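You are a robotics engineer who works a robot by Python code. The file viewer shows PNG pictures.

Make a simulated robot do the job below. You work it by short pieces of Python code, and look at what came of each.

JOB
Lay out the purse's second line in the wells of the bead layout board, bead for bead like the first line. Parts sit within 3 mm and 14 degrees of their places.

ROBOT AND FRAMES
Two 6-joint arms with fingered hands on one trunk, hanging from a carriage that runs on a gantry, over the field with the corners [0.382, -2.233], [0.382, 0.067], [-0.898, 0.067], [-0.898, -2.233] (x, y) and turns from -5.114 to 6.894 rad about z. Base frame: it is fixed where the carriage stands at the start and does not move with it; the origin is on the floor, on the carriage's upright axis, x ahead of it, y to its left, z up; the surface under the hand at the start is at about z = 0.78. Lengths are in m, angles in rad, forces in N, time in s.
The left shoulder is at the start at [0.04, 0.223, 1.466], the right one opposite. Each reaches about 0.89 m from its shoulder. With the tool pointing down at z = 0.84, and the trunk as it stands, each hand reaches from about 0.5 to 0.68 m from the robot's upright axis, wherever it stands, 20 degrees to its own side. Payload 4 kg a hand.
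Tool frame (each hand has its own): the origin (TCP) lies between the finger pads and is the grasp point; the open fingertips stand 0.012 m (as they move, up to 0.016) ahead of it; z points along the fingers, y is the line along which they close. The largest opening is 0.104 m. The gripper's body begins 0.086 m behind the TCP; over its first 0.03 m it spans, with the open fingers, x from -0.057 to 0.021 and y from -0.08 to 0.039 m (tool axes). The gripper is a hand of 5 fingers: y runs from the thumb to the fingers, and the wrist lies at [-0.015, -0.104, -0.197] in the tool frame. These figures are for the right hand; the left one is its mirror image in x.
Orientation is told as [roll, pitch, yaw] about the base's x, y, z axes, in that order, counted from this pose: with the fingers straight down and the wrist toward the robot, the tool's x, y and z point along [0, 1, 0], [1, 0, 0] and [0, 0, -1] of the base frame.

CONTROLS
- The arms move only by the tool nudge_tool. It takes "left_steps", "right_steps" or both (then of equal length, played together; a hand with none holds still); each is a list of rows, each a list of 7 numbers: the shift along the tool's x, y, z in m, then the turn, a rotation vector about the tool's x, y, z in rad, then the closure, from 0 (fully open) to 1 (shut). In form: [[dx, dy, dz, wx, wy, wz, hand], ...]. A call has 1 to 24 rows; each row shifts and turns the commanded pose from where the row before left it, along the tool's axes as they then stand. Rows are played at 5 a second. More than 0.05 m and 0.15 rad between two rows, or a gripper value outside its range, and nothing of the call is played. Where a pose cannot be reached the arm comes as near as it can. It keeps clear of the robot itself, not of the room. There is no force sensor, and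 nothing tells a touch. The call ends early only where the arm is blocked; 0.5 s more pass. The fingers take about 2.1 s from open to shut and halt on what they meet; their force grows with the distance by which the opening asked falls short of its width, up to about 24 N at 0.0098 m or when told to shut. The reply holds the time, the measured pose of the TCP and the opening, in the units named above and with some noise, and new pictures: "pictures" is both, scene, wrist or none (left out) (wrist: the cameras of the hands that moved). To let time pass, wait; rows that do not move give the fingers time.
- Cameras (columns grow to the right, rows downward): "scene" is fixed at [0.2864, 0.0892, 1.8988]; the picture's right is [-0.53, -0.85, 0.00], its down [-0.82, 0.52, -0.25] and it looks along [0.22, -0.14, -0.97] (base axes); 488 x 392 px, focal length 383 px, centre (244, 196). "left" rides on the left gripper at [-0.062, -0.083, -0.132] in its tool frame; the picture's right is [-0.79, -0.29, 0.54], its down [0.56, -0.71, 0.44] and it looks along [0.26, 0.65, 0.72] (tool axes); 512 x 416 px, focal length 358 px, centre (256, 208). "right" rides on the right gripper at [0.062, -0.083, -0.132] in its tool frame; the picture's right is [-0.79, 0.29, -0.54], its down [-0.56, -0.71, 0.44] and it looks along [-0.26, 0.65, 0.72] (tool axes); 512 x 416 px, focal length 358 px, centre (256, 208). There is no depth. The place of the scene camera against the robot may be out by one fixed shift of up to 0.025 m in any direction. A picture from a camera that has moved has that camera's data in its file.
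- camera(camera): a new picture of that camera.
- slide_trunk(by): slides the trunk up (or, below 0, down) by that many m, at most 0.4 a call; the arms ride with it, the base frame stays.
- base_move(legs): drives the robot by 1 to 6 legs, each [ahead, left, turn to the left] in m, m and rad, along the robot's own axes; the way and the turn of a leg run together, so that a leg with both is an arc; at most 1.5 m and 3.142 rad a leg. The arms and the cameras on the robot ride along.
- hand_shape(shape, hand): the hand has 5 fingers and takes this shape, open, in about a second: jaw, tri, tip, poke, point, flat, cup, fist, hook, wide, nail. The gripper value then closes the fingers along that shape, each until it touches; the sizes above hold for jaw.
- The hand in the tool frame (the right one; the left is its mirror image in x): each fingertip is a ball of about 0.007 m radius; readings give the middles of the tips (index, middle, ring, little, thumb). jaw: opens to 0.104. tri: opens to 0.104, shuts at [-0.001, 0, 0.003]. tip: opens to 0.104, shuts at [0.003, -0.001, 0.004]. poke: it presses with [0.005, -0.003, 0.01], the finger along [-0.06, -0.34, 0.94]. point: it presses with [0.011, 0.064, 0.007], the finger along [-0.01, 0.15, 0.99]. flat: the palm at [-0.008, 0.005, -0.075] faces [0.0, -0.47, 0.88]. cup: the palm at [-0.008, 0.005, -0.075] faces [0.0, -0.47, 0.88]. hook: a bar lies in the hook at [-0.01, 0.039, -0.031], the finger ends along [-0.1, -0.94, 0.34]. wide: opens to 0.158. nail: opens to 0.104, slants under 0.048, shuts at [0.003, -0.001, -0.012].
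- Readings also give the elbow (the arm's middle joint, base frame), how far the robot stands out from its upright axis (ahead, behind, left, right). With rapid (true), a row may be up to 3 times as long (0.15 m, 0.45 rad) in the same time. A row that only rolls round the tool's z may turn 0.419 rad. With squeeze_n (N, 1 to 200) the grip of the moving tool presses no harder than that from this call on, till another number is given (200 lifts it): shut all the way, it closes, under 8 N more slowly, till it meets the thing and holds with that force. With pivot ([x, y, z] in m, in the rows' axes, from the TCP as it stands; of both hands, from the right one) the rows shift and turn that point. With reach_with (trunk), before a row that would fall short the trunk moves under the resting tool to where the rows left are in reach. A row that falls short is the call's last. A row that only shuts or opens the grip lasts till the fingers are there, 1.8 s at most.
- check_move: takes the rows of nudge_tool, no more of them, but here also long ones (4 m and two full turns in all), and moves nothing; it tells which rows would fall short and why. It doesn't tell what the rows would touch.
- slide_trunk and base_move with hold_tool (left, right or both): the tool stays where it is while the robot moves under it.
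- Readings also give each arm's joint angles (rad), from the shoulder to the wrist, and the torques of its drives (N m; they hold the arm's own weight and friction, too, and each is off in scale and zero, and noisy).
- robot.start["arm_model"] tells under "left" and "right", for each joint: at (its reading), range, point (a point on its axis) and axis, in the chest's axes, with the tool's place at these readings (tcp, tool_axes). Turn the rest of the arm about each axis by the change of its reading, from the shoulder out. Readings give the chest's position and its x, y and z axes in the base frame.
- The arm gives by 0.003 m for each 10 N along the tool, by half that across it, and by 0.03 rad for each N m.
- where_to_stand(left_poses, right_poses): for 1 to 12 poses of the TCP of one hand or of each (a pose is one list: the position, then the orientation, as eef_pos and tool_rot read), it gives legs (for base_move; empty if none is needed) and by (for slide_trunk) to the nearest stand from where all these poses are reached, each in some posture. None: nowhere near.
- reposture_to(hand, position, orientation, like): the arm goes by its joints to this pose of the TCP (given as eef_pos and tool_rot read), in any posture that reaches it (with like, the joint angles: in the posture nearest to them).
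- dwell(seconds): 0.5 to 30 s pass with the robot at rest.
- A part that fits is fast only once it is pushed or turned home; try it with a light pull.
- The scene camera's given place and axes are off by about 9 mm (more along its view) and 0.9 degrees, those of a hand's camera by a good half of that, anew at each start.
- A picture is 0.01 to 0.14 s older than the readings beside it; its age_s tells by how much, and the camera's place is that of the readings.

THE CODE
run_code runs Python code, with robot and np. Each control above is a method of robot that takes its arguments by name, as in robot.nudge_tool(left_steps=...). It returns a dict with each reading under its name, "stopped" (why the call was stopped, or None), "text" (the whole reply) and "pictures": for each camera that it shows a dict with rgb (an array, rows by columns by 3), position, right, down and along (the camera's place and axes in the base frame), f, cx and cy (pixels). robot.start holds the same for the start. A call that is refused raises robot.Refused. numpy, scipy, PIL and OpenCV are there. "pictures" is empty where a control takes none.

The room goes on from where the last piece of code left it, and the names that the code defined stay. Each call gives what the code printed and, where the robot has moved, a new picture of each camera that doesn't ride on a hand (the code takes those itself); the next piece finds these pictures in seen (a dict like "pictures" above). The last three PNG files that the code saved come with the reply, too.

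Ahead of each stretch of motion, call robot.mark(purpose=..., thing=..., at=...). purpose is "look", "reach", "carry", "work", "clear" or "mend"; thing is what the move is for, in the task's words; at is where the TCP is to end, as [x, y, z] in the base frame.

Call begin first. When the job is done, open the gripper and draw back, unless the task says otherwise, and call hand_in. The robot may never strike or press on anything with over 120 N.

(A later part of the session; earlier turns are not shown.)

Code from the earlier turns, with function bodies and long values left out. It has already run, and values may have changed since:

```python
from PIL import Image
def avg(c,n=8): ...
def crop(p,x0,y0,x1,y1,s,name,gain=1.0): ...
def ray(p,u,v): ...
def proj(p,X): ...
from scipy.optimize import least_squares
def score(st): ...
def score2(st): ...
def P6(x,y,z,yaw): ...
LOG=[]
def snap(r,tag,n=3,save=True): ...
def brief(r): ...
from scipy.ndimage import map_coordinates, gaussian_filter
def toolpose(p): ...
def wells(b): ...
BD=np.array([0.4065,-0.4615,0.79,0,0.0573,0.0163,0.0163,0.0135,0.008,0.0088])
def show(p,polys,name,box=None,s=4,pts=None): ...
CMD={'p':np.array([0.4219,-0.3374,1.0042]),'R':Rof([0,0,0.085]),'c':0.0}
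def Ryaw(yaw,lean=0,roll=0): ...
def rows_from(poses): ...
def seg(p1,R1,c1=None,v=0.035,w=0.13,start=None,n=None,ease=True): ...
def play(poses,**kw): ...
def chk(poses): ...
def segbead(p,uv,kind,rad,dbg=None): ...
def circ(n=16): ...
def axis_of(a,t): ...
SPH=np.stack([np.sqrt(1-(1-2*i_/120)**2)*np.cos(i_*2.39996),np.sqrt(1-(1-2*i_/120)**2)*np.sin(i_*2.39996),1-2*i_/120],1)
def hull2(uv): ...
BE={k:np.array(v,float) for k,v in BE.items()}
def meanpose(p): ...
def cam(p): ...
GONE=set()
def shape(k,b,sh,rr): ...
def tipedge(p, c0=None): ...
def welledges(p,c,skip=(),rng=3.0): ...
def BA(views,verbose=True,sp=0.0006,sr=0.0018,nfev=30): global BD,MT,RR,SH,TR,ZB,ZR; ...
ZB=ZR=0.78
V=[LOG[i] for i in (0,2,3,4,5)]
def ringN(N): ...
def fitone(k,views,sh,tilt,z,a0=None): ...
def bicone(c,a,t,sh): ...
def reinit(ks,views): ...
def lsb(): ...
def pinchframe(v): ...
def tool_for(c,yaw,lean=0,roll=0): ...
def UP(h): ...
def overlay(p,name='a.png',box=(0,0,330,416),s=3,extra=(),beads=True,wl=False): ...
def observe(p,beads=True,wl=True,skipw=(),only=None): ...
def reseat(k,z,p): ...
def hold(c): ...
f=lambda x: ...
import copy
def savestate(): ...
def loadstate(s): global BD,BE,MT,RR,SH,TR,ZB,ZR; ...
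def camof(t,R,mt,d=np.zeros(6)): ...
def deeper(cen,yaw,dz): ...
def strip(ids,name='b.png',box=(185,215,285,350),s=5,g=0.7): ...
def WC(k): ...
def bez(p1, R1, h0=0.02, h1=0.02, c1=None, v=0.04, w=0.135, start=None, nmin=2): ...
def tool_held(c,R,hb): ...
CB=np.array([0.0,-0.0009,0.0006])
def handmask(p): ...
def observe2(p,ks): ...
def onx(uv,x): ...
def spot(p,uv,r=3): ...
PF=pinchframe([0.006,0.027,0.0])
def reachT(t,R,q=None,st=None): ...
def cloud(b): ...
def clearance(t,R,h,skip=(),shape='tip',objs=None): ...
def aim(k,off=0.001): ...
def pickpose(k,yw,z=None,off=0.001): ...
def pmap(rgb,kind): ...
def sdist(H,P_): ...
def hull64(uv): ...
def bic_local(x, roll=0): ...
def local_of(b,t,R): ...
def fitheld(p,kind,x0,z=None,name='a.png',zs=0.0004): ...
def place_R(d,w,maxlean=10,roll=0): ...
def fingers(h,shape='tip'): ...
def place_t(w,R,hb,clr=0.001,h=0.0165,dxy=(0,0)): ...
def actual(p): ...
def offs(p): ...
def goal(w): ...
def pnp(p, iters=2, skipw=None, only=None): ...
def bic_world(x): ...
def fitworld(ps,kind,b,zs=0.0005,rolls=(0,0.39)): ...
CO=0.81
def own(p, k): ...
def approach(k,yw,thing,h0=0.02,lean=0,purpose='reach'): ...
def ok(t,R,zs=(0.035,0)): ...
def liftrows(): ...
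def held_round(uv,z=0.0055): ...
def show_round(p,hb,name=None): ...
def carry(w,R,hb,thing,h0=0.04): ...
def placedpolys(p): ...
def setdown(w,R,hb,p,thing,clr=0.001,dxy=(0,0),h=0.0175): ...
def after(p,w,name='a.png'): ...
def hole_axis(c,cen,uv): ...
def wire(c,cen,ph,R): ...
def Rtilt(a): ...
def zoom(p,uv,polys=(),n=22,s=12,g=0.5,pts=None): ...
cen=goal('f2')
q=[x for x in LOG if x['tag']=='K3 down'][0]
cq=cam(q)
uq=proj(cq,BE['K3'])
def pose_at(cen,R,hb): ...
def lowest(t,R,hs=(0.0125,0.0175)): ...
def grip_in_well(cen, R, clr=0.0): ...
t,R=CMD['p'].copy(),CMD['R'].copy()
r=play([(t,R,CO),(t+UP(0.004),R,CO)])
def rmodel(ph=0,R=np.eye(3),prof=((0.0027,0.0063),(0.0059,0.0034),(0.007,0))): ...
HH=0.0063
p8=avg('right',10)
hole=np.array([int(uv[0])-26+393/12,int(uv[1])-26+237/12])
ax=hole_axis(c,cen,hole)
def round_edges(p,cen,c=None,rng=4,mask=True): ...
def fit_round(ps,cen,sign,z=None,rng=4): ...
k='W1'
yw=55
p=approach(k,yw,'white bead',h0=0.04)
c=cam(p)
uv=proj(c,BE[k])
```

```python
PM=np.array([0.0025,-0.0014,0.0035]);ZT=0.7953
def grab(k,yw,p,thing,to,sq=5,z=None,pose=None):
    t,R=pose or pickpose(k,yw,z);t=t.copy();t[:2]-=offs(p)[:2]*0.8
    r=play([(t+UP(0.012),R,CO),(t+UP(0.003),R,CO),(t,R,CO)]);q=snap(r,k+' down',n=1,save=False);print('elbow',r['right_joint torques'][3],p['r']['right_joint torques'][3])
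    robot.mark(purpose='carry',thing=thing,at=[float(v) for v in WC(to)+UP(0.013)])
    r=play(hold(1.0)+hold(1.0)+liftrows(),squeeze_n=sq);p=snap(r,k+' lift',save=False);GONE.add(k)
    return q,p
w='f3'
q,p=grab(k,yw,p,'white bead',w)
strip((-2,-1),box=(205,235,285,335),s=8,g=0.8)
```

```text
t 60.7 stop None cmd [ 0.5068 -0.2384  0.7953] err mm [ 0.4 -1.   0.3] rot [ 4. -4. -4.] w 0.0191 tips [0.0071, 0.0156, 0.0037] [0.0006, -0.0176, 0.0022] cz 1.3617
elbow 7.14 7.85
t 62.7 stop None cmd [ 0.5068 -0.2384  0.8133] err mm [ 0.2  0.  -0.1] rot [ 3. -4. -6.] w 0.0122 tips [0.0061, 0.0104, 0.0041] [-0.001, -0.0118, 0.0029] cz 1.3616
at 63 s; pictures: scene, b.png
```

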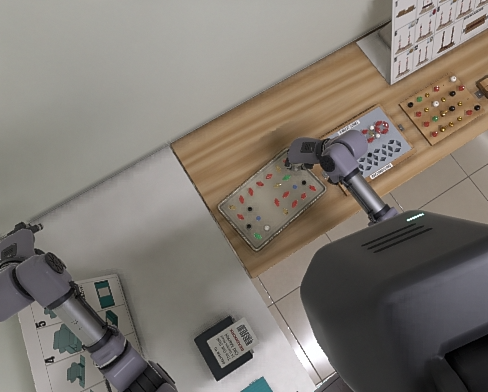

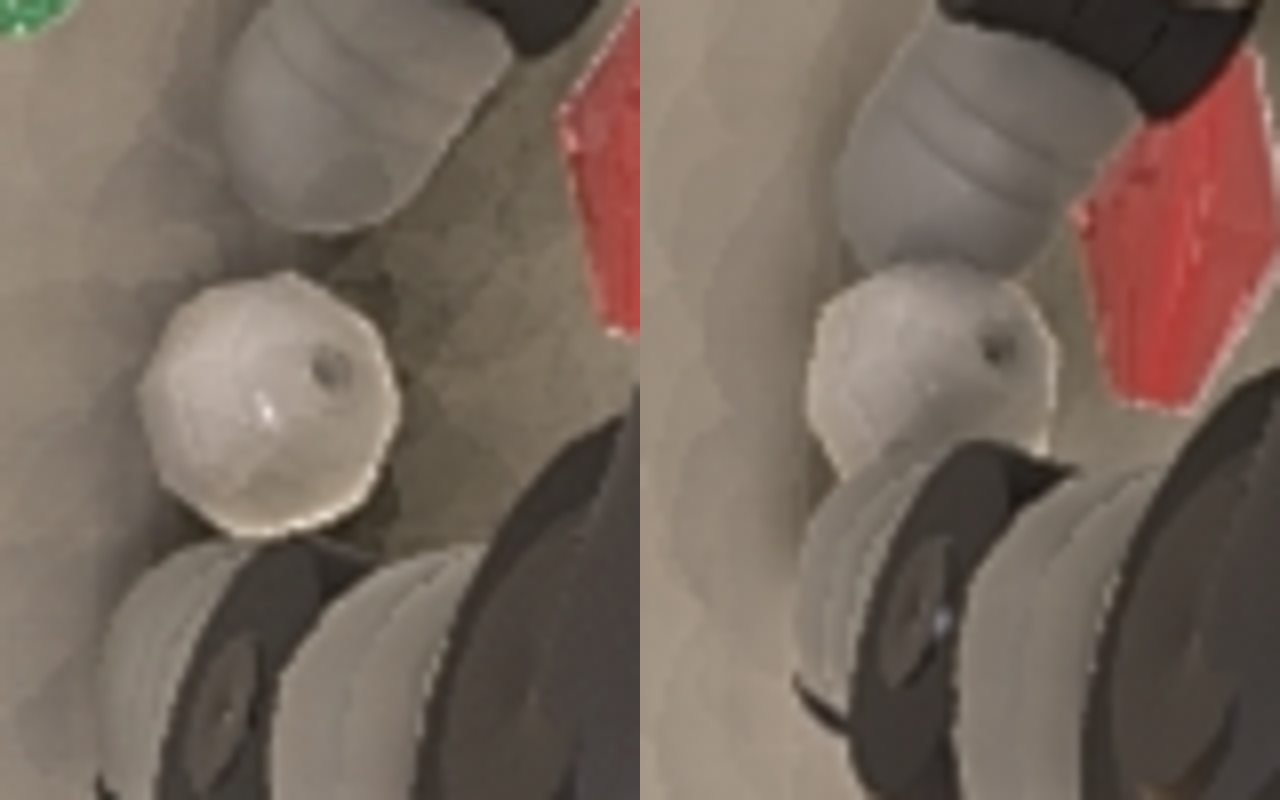

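```python
hb=held_round((241.6,283.5),0.0055);print(hb);im=show_round(p,hb)
R=Ryaw(45)@PF.T
p=carry(w,R,hb,'white bead');q=dict(p);q['rgb']=255*(p['rgb']/255)**1.4;Image.fromarray(np.hstack([im,show_round(q,hb)])).save('b.png');overlay(p,wl=True,extra=placedpolys(p),box=(100,150,330,416),s=4);
```

```text
[ 0.0022 -0.0007  0.0055]
place [ 0.4241 -0.5152  0.8088] drop 3.8
t 65.9 stop None cmd [ 0.4241 -0.5152  0.8248] err mm [-0.2  0.   0.5] rot [ 2. -1. -3.] w 0.009 tips [0.0061, 0.0104, 0.0041] [0.0001, -0.0123, 0.0028] cz 1.3616
offs [-0.   0.3 -0.6] 0 215
at 66 s; pictures: scene, b.png, a.png
```

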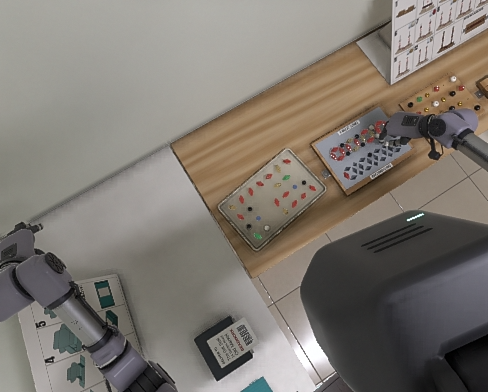

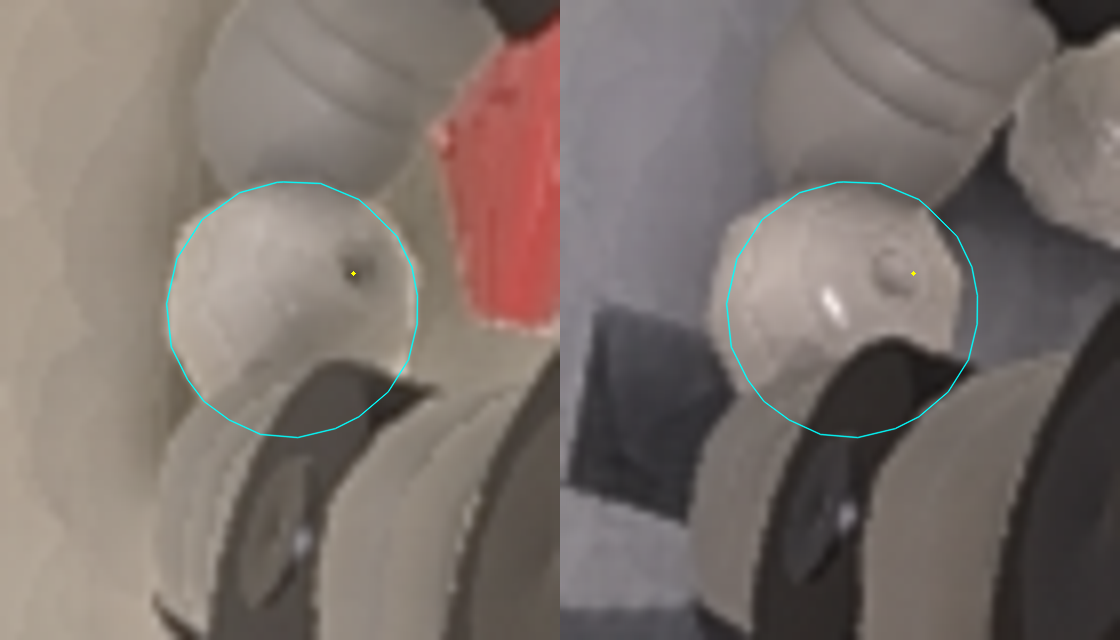

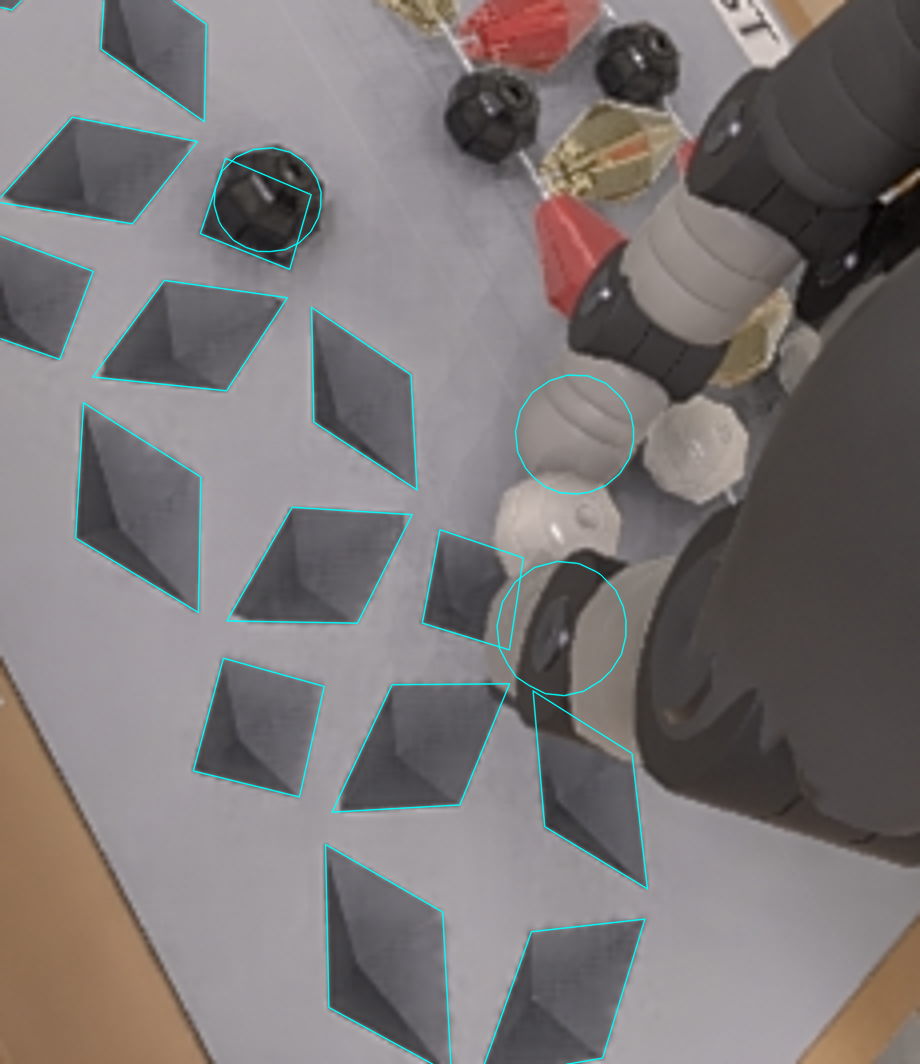

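```python
V.append(p)
hb=held_round((239.5,283.8),0.0063);print(hb)
p=setdown(w,R,hb,p,'white bead',clr=0.0005);Image.fromarray(np.hstack([after(p,w,None)[10:650],show_round(LOG[-2],hb)])).save('a.png')
```

```text
[ 0.0028 -0.0009  0.0063]
set [ 0.4246 -0.5159  0.8089] drop 2.6
t 66.8 stop None cmd [ 0.4246 -0.5159  0.8089] err mm [-0.3 -0.8 -0.1] rot [ 2. -1. -3.] w 0.009 tips [0.0061, 0.0104, 0.0041] [0.0001, -0.0123, 0.0028] cz 1.3616
t 68.9 stop None cmd [ 0.4246 -0.5159  0.8389] err mm [-1.4 -1.7  1.4] rot [ 0. -2. -3.] w 0.0209 tips [0.0071, 0.0158, 0.0041] [-0.0001, -0.0184, 0.003] cz 1.3616
at 69 s; pictures: scene, a.png
```

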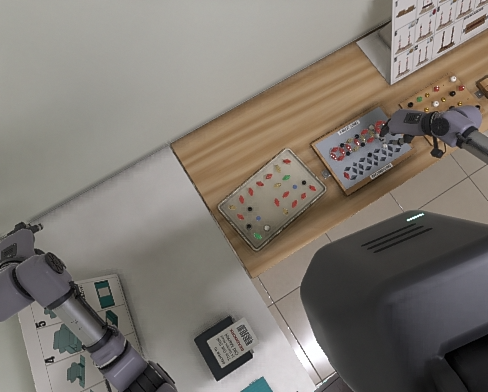

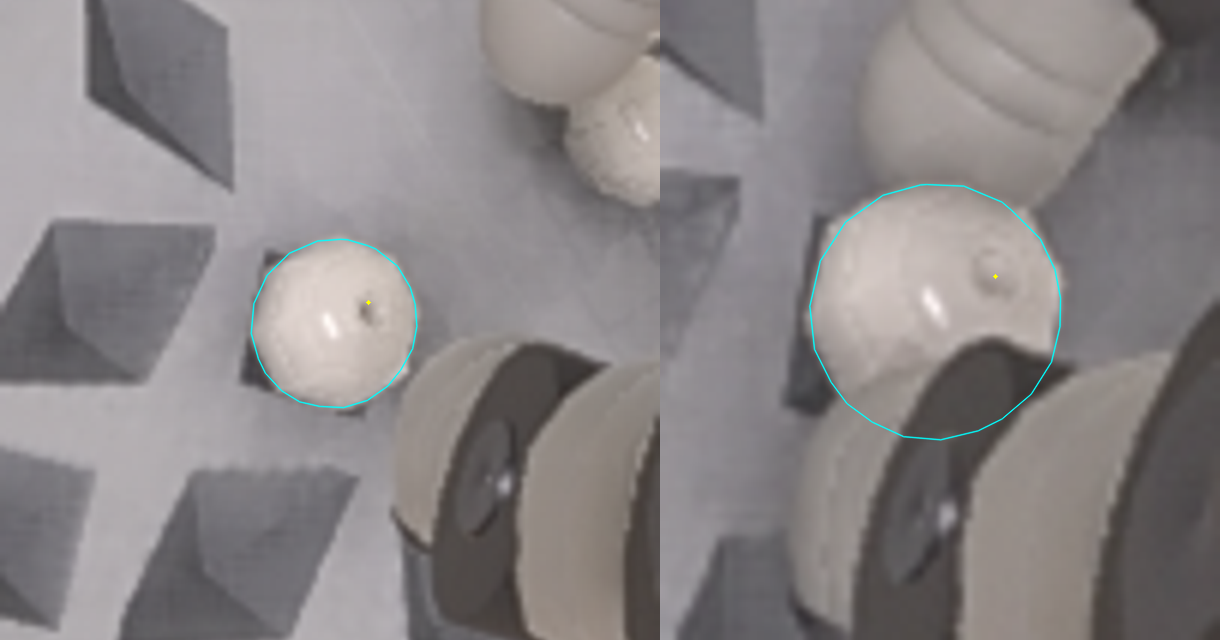

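```python
k='W2'
for yw in(110,118,126,135):
    t,R=pickpose(k,yw);a=bez(t+UP(0.024),R,0.02,0.025,v=0.04)
    print(yw,robot.check_move(right_steps=rows_from(a+[(t,R,CO)]))['text'].split('\n')[0][:150],clearance(t,R,0.0175,[k]))
```

```text
110 right hand would fall short: row 17 (row 17: the arm would meet the robot's body; short by 0.006 m and 0.052 rad; another posture of the arm reaches t (np.float64(3.5), 'V2')
118 right hand would fall short: row 17 (row 17: the arm would meet the robot's body; short by 0.006 m and 0.052 rad; another posture of the arm reaches t (np.float64(4.4), 'V2')
126 right hand would fall short: row 17 (row 17: the arm would meet the robot's body; short by 0.006 m and 0.052 rad; another posture of the arm reaches t (np.float64(5.8), 'V2')
135 right hand would fall short: row 16, 17 (row 16: the arm would meet the robot's body; short by 0.007 m and 0.052 rad; another posture of the arm reach (np.float64(8.1), 'V2')
at 69 s; pictures: scene
```

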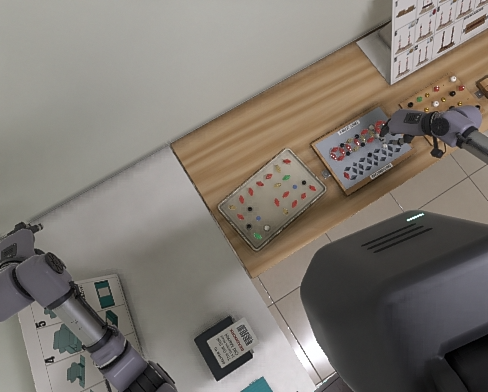

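```python
TC=np.mean([BE[k][:2] for k in('G1','R5','V2','R12')],0);dv=BE['G1'][:2]+BE['V2'][:2]-BE['R5'][:2]-BE['R12'][:2];TV=dv/np.linalg.norm(dv);TU=np.array([TV[1],-TV[0]]);print(TC,TU)
def trayrect(hu,hv,z): return np.array([[*(TC+TU*a*hu+TV*b*hv),z] for a,b in((1,1),(1,-1),(-1,-1),(-1,1))])
def dense(Q,n=40): return np.vstack([Q[i]+np.outer(np.arange(n)/n,Q[(i+1)%4]-Q[i]) for i in range(4)])
ims=[]
for tag in('a1','K3 high','C1 hover'):
    q=[x for x in LOG if x['tag']==tag][0];c=cam(q);polys=[]
    for Q in(trayrect(0.085,0.139,0.797),trayrect(0.089,0.143,0.797)):
        D=dense(Q);D=D[(D-c['position'])@c['along']>0.06];uv=proj(c,D);polys+=[uv[i:i+2] for i in range(0,len(uv)-1) if np.linalg.norm(uv[i]-uv[i+1])<30 and i%2]
    ims.append(show(q,polys,None,(0,0,300,416),2))
Image.fromarray(np.hstack(ims)).save('a.png')
```

```text
[ 0.467  -0.1318] [0.9875 0.1577]
at 69 s; pictures: a.png
```

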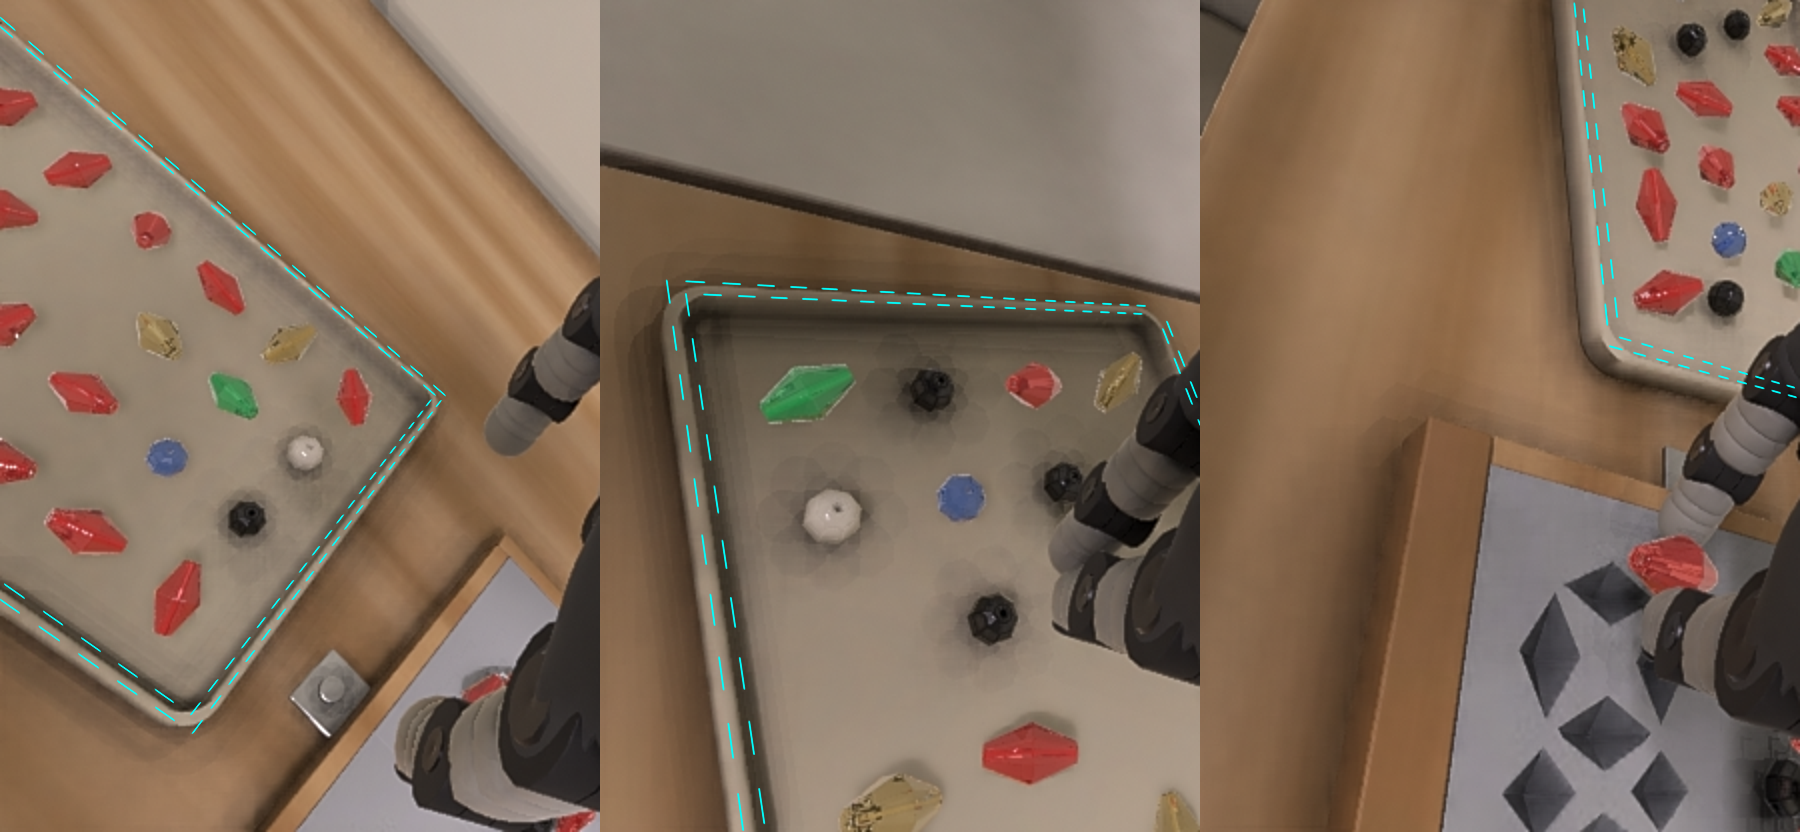

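```python
RIM=dense(trayrect(0.086,0.1395,0.793),150)
def rimclear(t,R,h=0.0175):
    F=fingers(h);C=F[:,:3]@R.T+t+CB;return round((np.linalg.norm(C[:,None]-RIM[None],axis=2)-F[:,3:]).min()*1000,1)
PMB=np.array([0.003,-0.0018,0.0035])
def pickpose(k,yw,z=None,off=0.001):
    R=Ryaw(yw)@PF.T;t=(aim(k,off)-R@PMB if len(BE[k])>3 else BE[k]-R@PM)-CB;t[2]=ZT if z is None else z;return t,R
def natural(k,base,ob=8):
    # pinch turn with the index on the raised cone
    b=BE[k];up=np.sign(b[4])*np.array([np.cos(b[3]),np.sin(b[3]),0]);sx=np.sign(Ryaw(base)[:,0]@up)
    return base-ob*sx
k='R12';yw=natural(k,np.degrees(BE[k][3])+90);print(yw,rimclear(*pickpose(k,yw)),clearance(*pickpose(k,yw),0.0175,[k]))
p=approach(k,yw,'red bicone bead');overlay(p,'a.png',box=(100,150,330,400),s=4);
```

```text
127.75044802431961 2.4 (np.float64(6.6), 'R11')
t 72.0 stop None cmd [ 0.4293 -0.2472  0.8193] err mm [-0.4 -0.8  0.2] rot [1. 2. 1.] w 0.0209 tips [0.0071, 0.0158, 0.0041] [-0.0001, -0.0184, 0.003] cz 1.3617
offs [ 0.1  0.  -0.2] n 0 own None None clear (np.float64(6.6), 'R11')
at 72 s; pictures: scene, a.png
```

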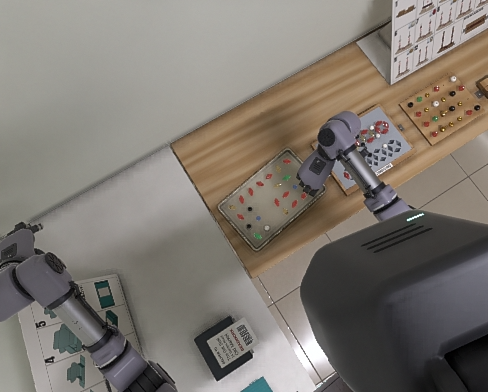

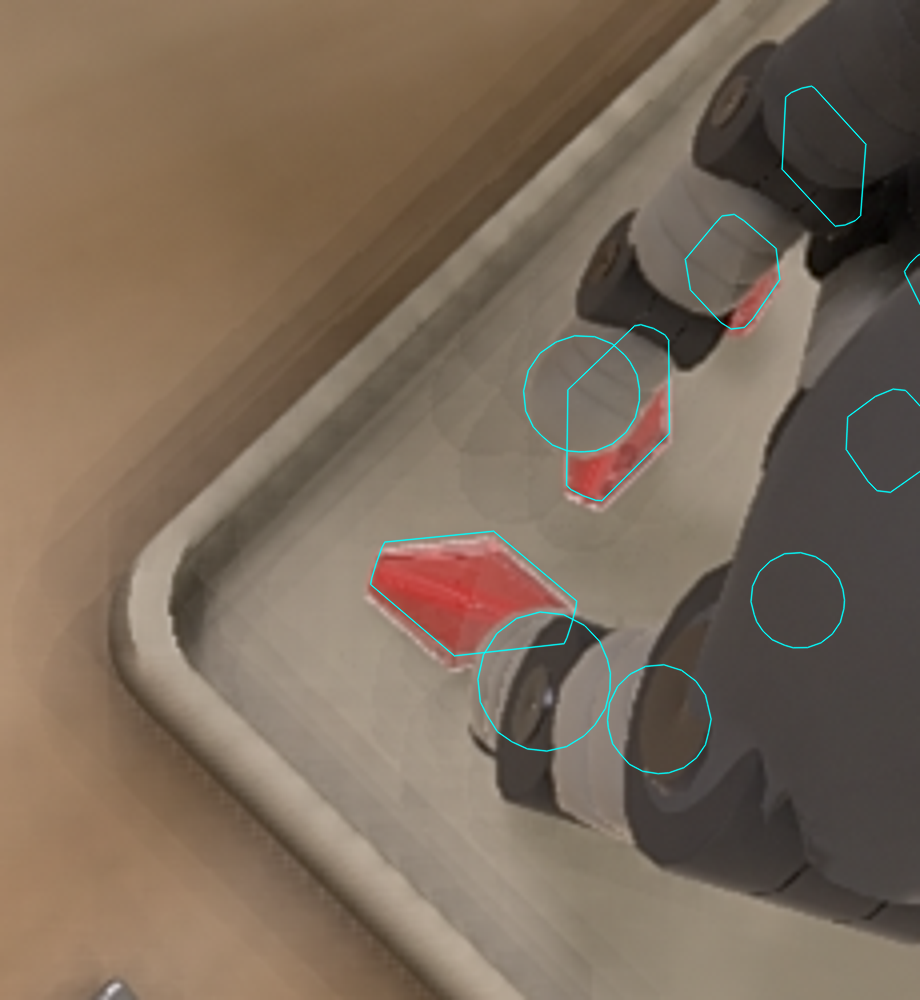

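```python
def refine(k,p):
    x,cost=fitworld([p],k[0],BE[k],zs=0.0001,rolls=(0,));print('refine',((x[:3]-BE[k][:3])*1000).round(1),np.degrees(x[3:5]-BE[k][3:5]).round(1),round(cost,1))
    im=zoom(p,proj(cam(p),x[:3]),[hull2(proj(cam(p),bic_world(x)))],n=45,s=6,g=0.7)
    return x,im
x,im0=refine(k,p);assert np.linalg.norm(x[:2]-BE[k][:2])<0.0025;BE[k][:2]=x[:2]
w='C8'
q,p=grab(k,yw,p,'red bicone bead',w)
x0=local_of(BE[k],*meanpose(q));print(x0[:3],np.degrees(x0[3:]))
xh,dh,_,im=fitheld(p,'R',x0,z=0.005,name=None);Image.fromarray(np.hstack([im0,im])).save('b.png')
```

```text
refine [ 0.2 -1.2  0. ] [-0.3  3. ] 5.3
t 73.0 stop None cmd [ 0.4294 -0.2484  0.7953] err mm [-0.  -0.3  0.9] rot [3. 0. 1.] w 0.0211 tips [0.0071, 0.0158, 0.0041] [-0.0001, -0.0184, 0.003] cz 1.3617
elbow 5.93 6.43
t 74.5 stop None cmd [ 0.4294 -0.2484  0.8133] err mm [-0.5 -1.5 -0.2] rot [ 2. -0.  1.] w 0.0053 tips [0.0066, 0.0052, 0.0037] [0.0, -0.0088, 0.0019] cz 1.3616
[ 0.0019 -0.0019  0.0044] [-175.5206   21.049 ]
held [-11.1 -18.1   5. ] [-253.9   22.   -56.2] cost 0.0
at 75 s; pictures: scene, b.png
```

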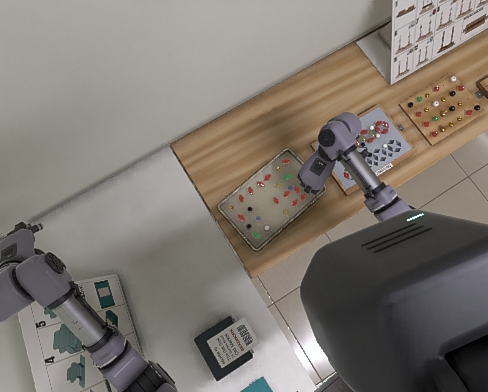

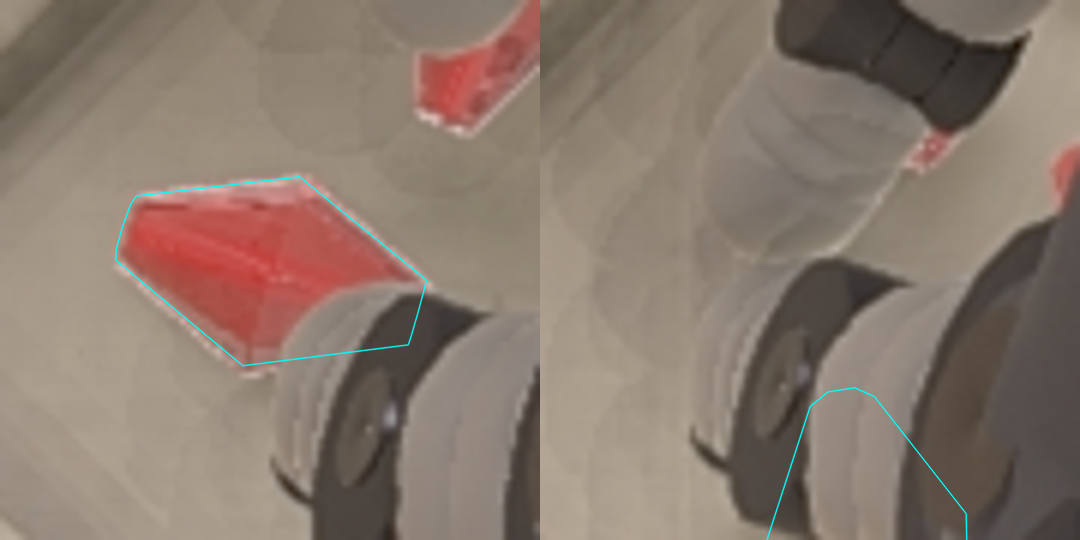

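```python
S5=avg('scene',8);crop(S5,210,120,360,260,9,'a.png',1.25)
overlay(p,'b.png',box=(0,0,512,416),s=3);strip((-2,-1),'c.png',box=(195,235,295,335),s=7,g=0.7)
```

```text
at 75 s; pictures: a.png, b.png, c.png
```

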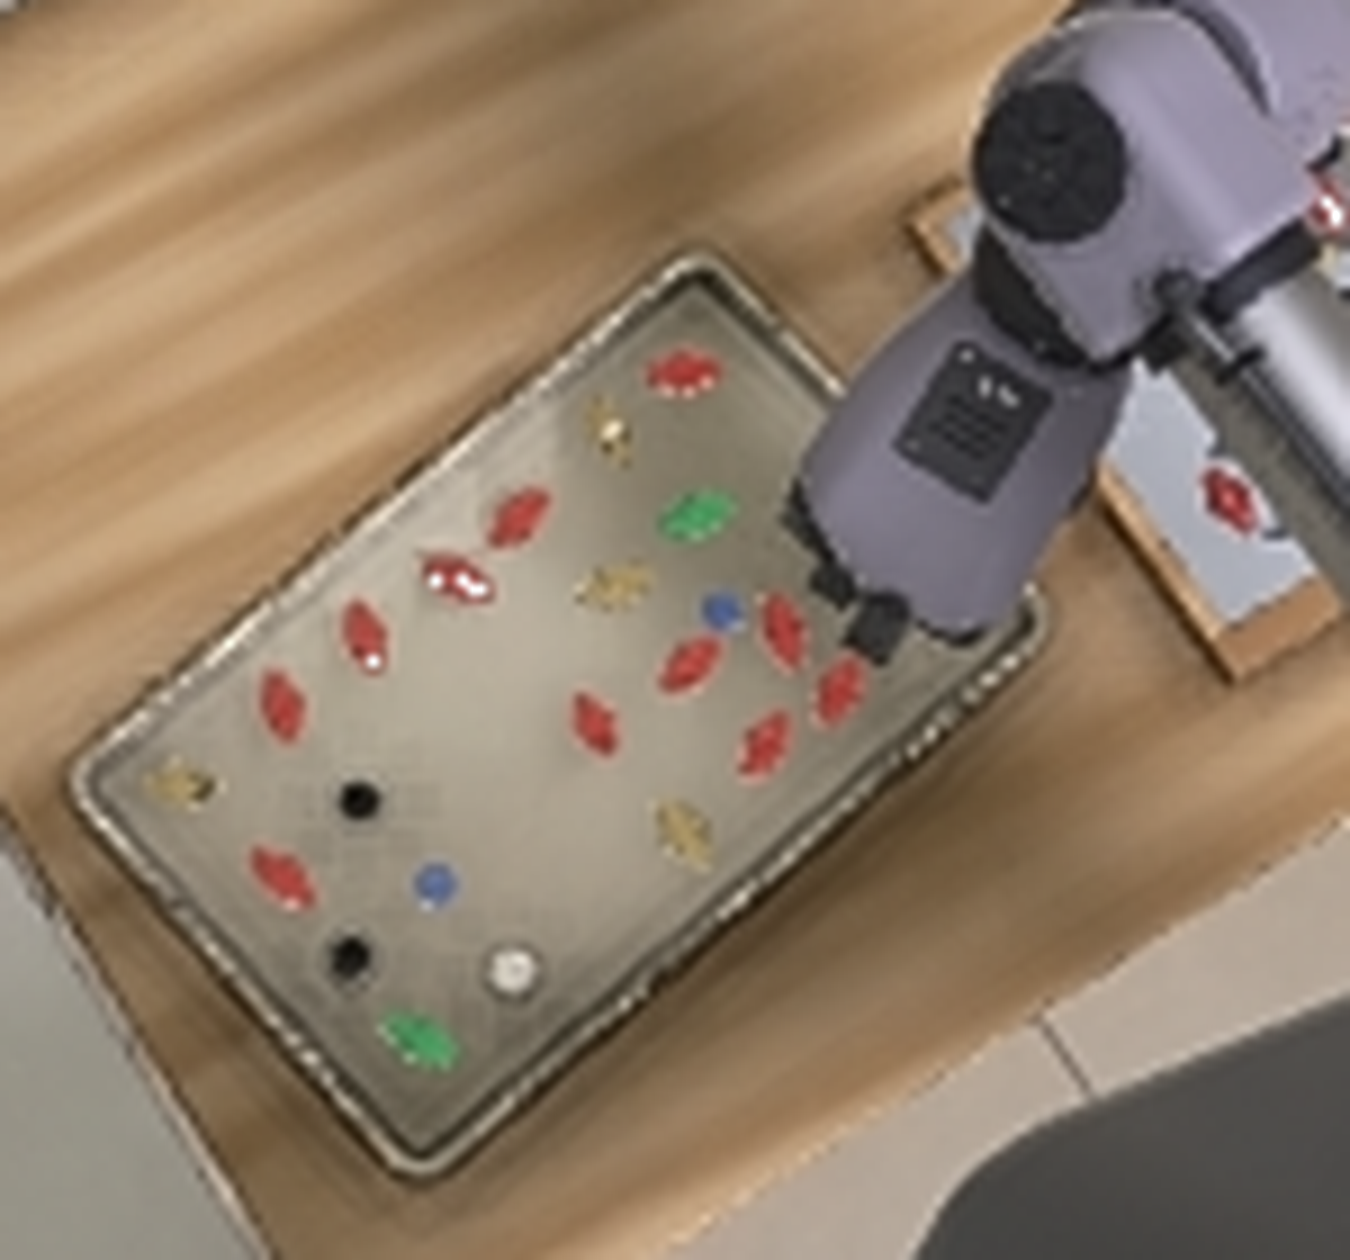

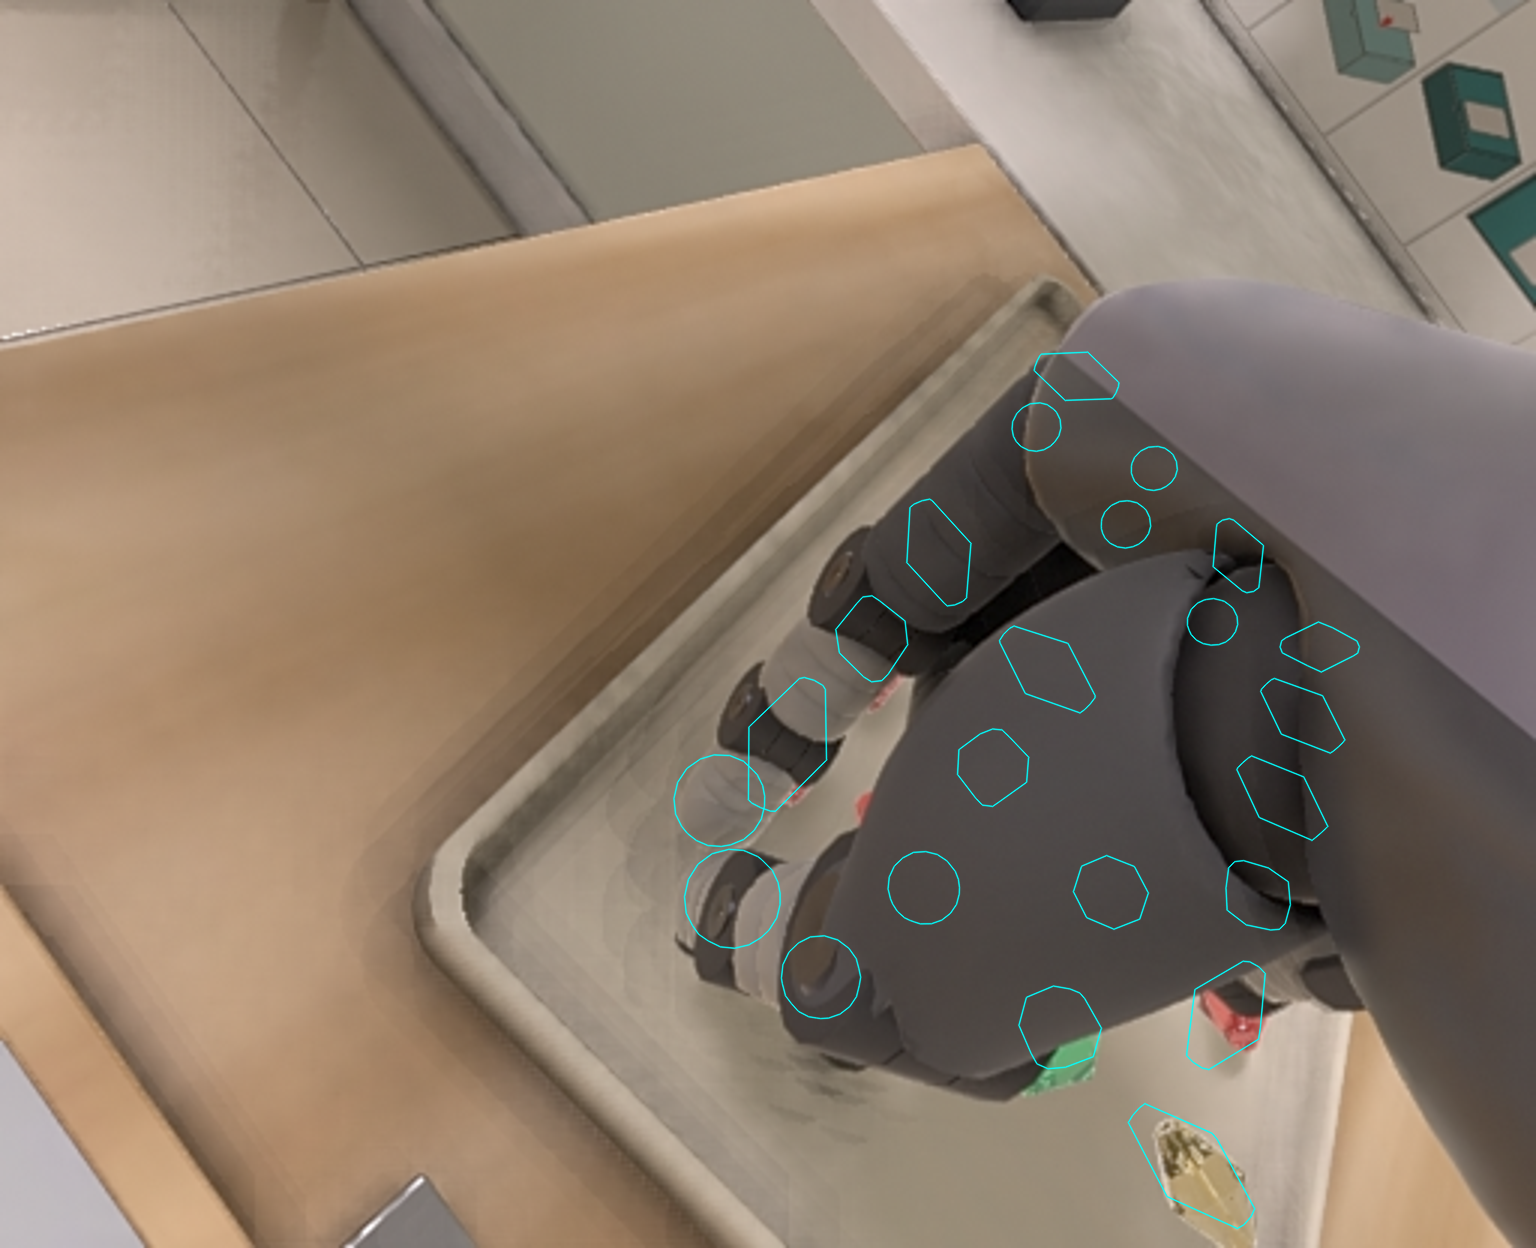

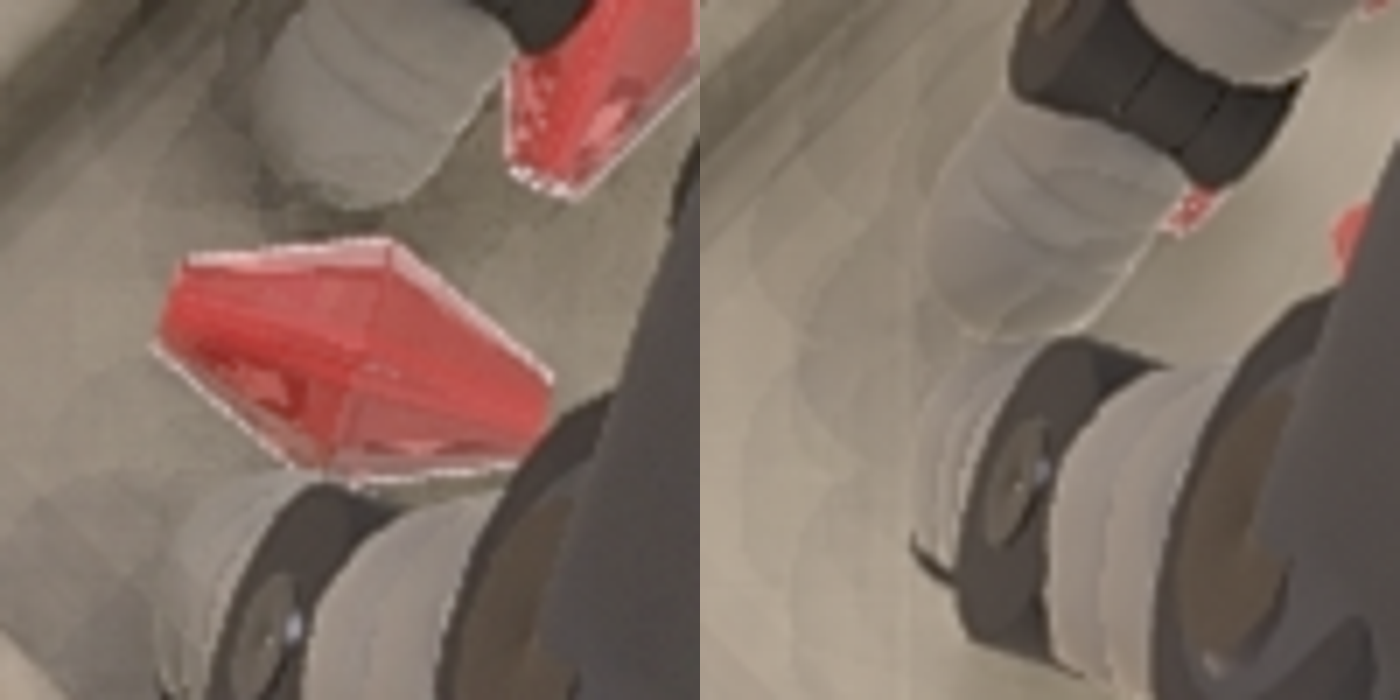

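```python
GONE.discard('R12')
BEold=copy.deepcopy(BE)
robot.mark(purpose='mend',thing='red bicone bead',at=[0.455,-0.255,0.86])
R=Ryaw(45);a=bez([0.455,-0.255,0.86],R,0.04,0.0,c1=CO);chk(a)
r=play(a);p=snap(r,'survey',n=5,save=False);overlay(p,'a.png',box=(0,0,330,416),s=4)
S5=avg('scene',8);crop(S5,210,120,360,260,9,'b.png',1.25)
```

```text
every row is in reach
right fingertips at the last pose, as now bent (base frame): [[0.452, -0.25, 0.856], [0.46, -0.265, 0.909], [0.468, -0.279, 0.917], [0.477, -0.293, 0.923], [0.45, -0.262, 0.857]]
t 77.9 stop None cmd [ 0.455 -0.255  0.86 ] err mm [-0.1 -1.7 -0.5] rot [ 4. -2. -2.] w 0.0198 tips [0.0065, 0.016, 0.0039] [-0.0009, -0.0178, 0.003] cz 1.3616
at 78 s; pictures: scene, a.png, b.png
```

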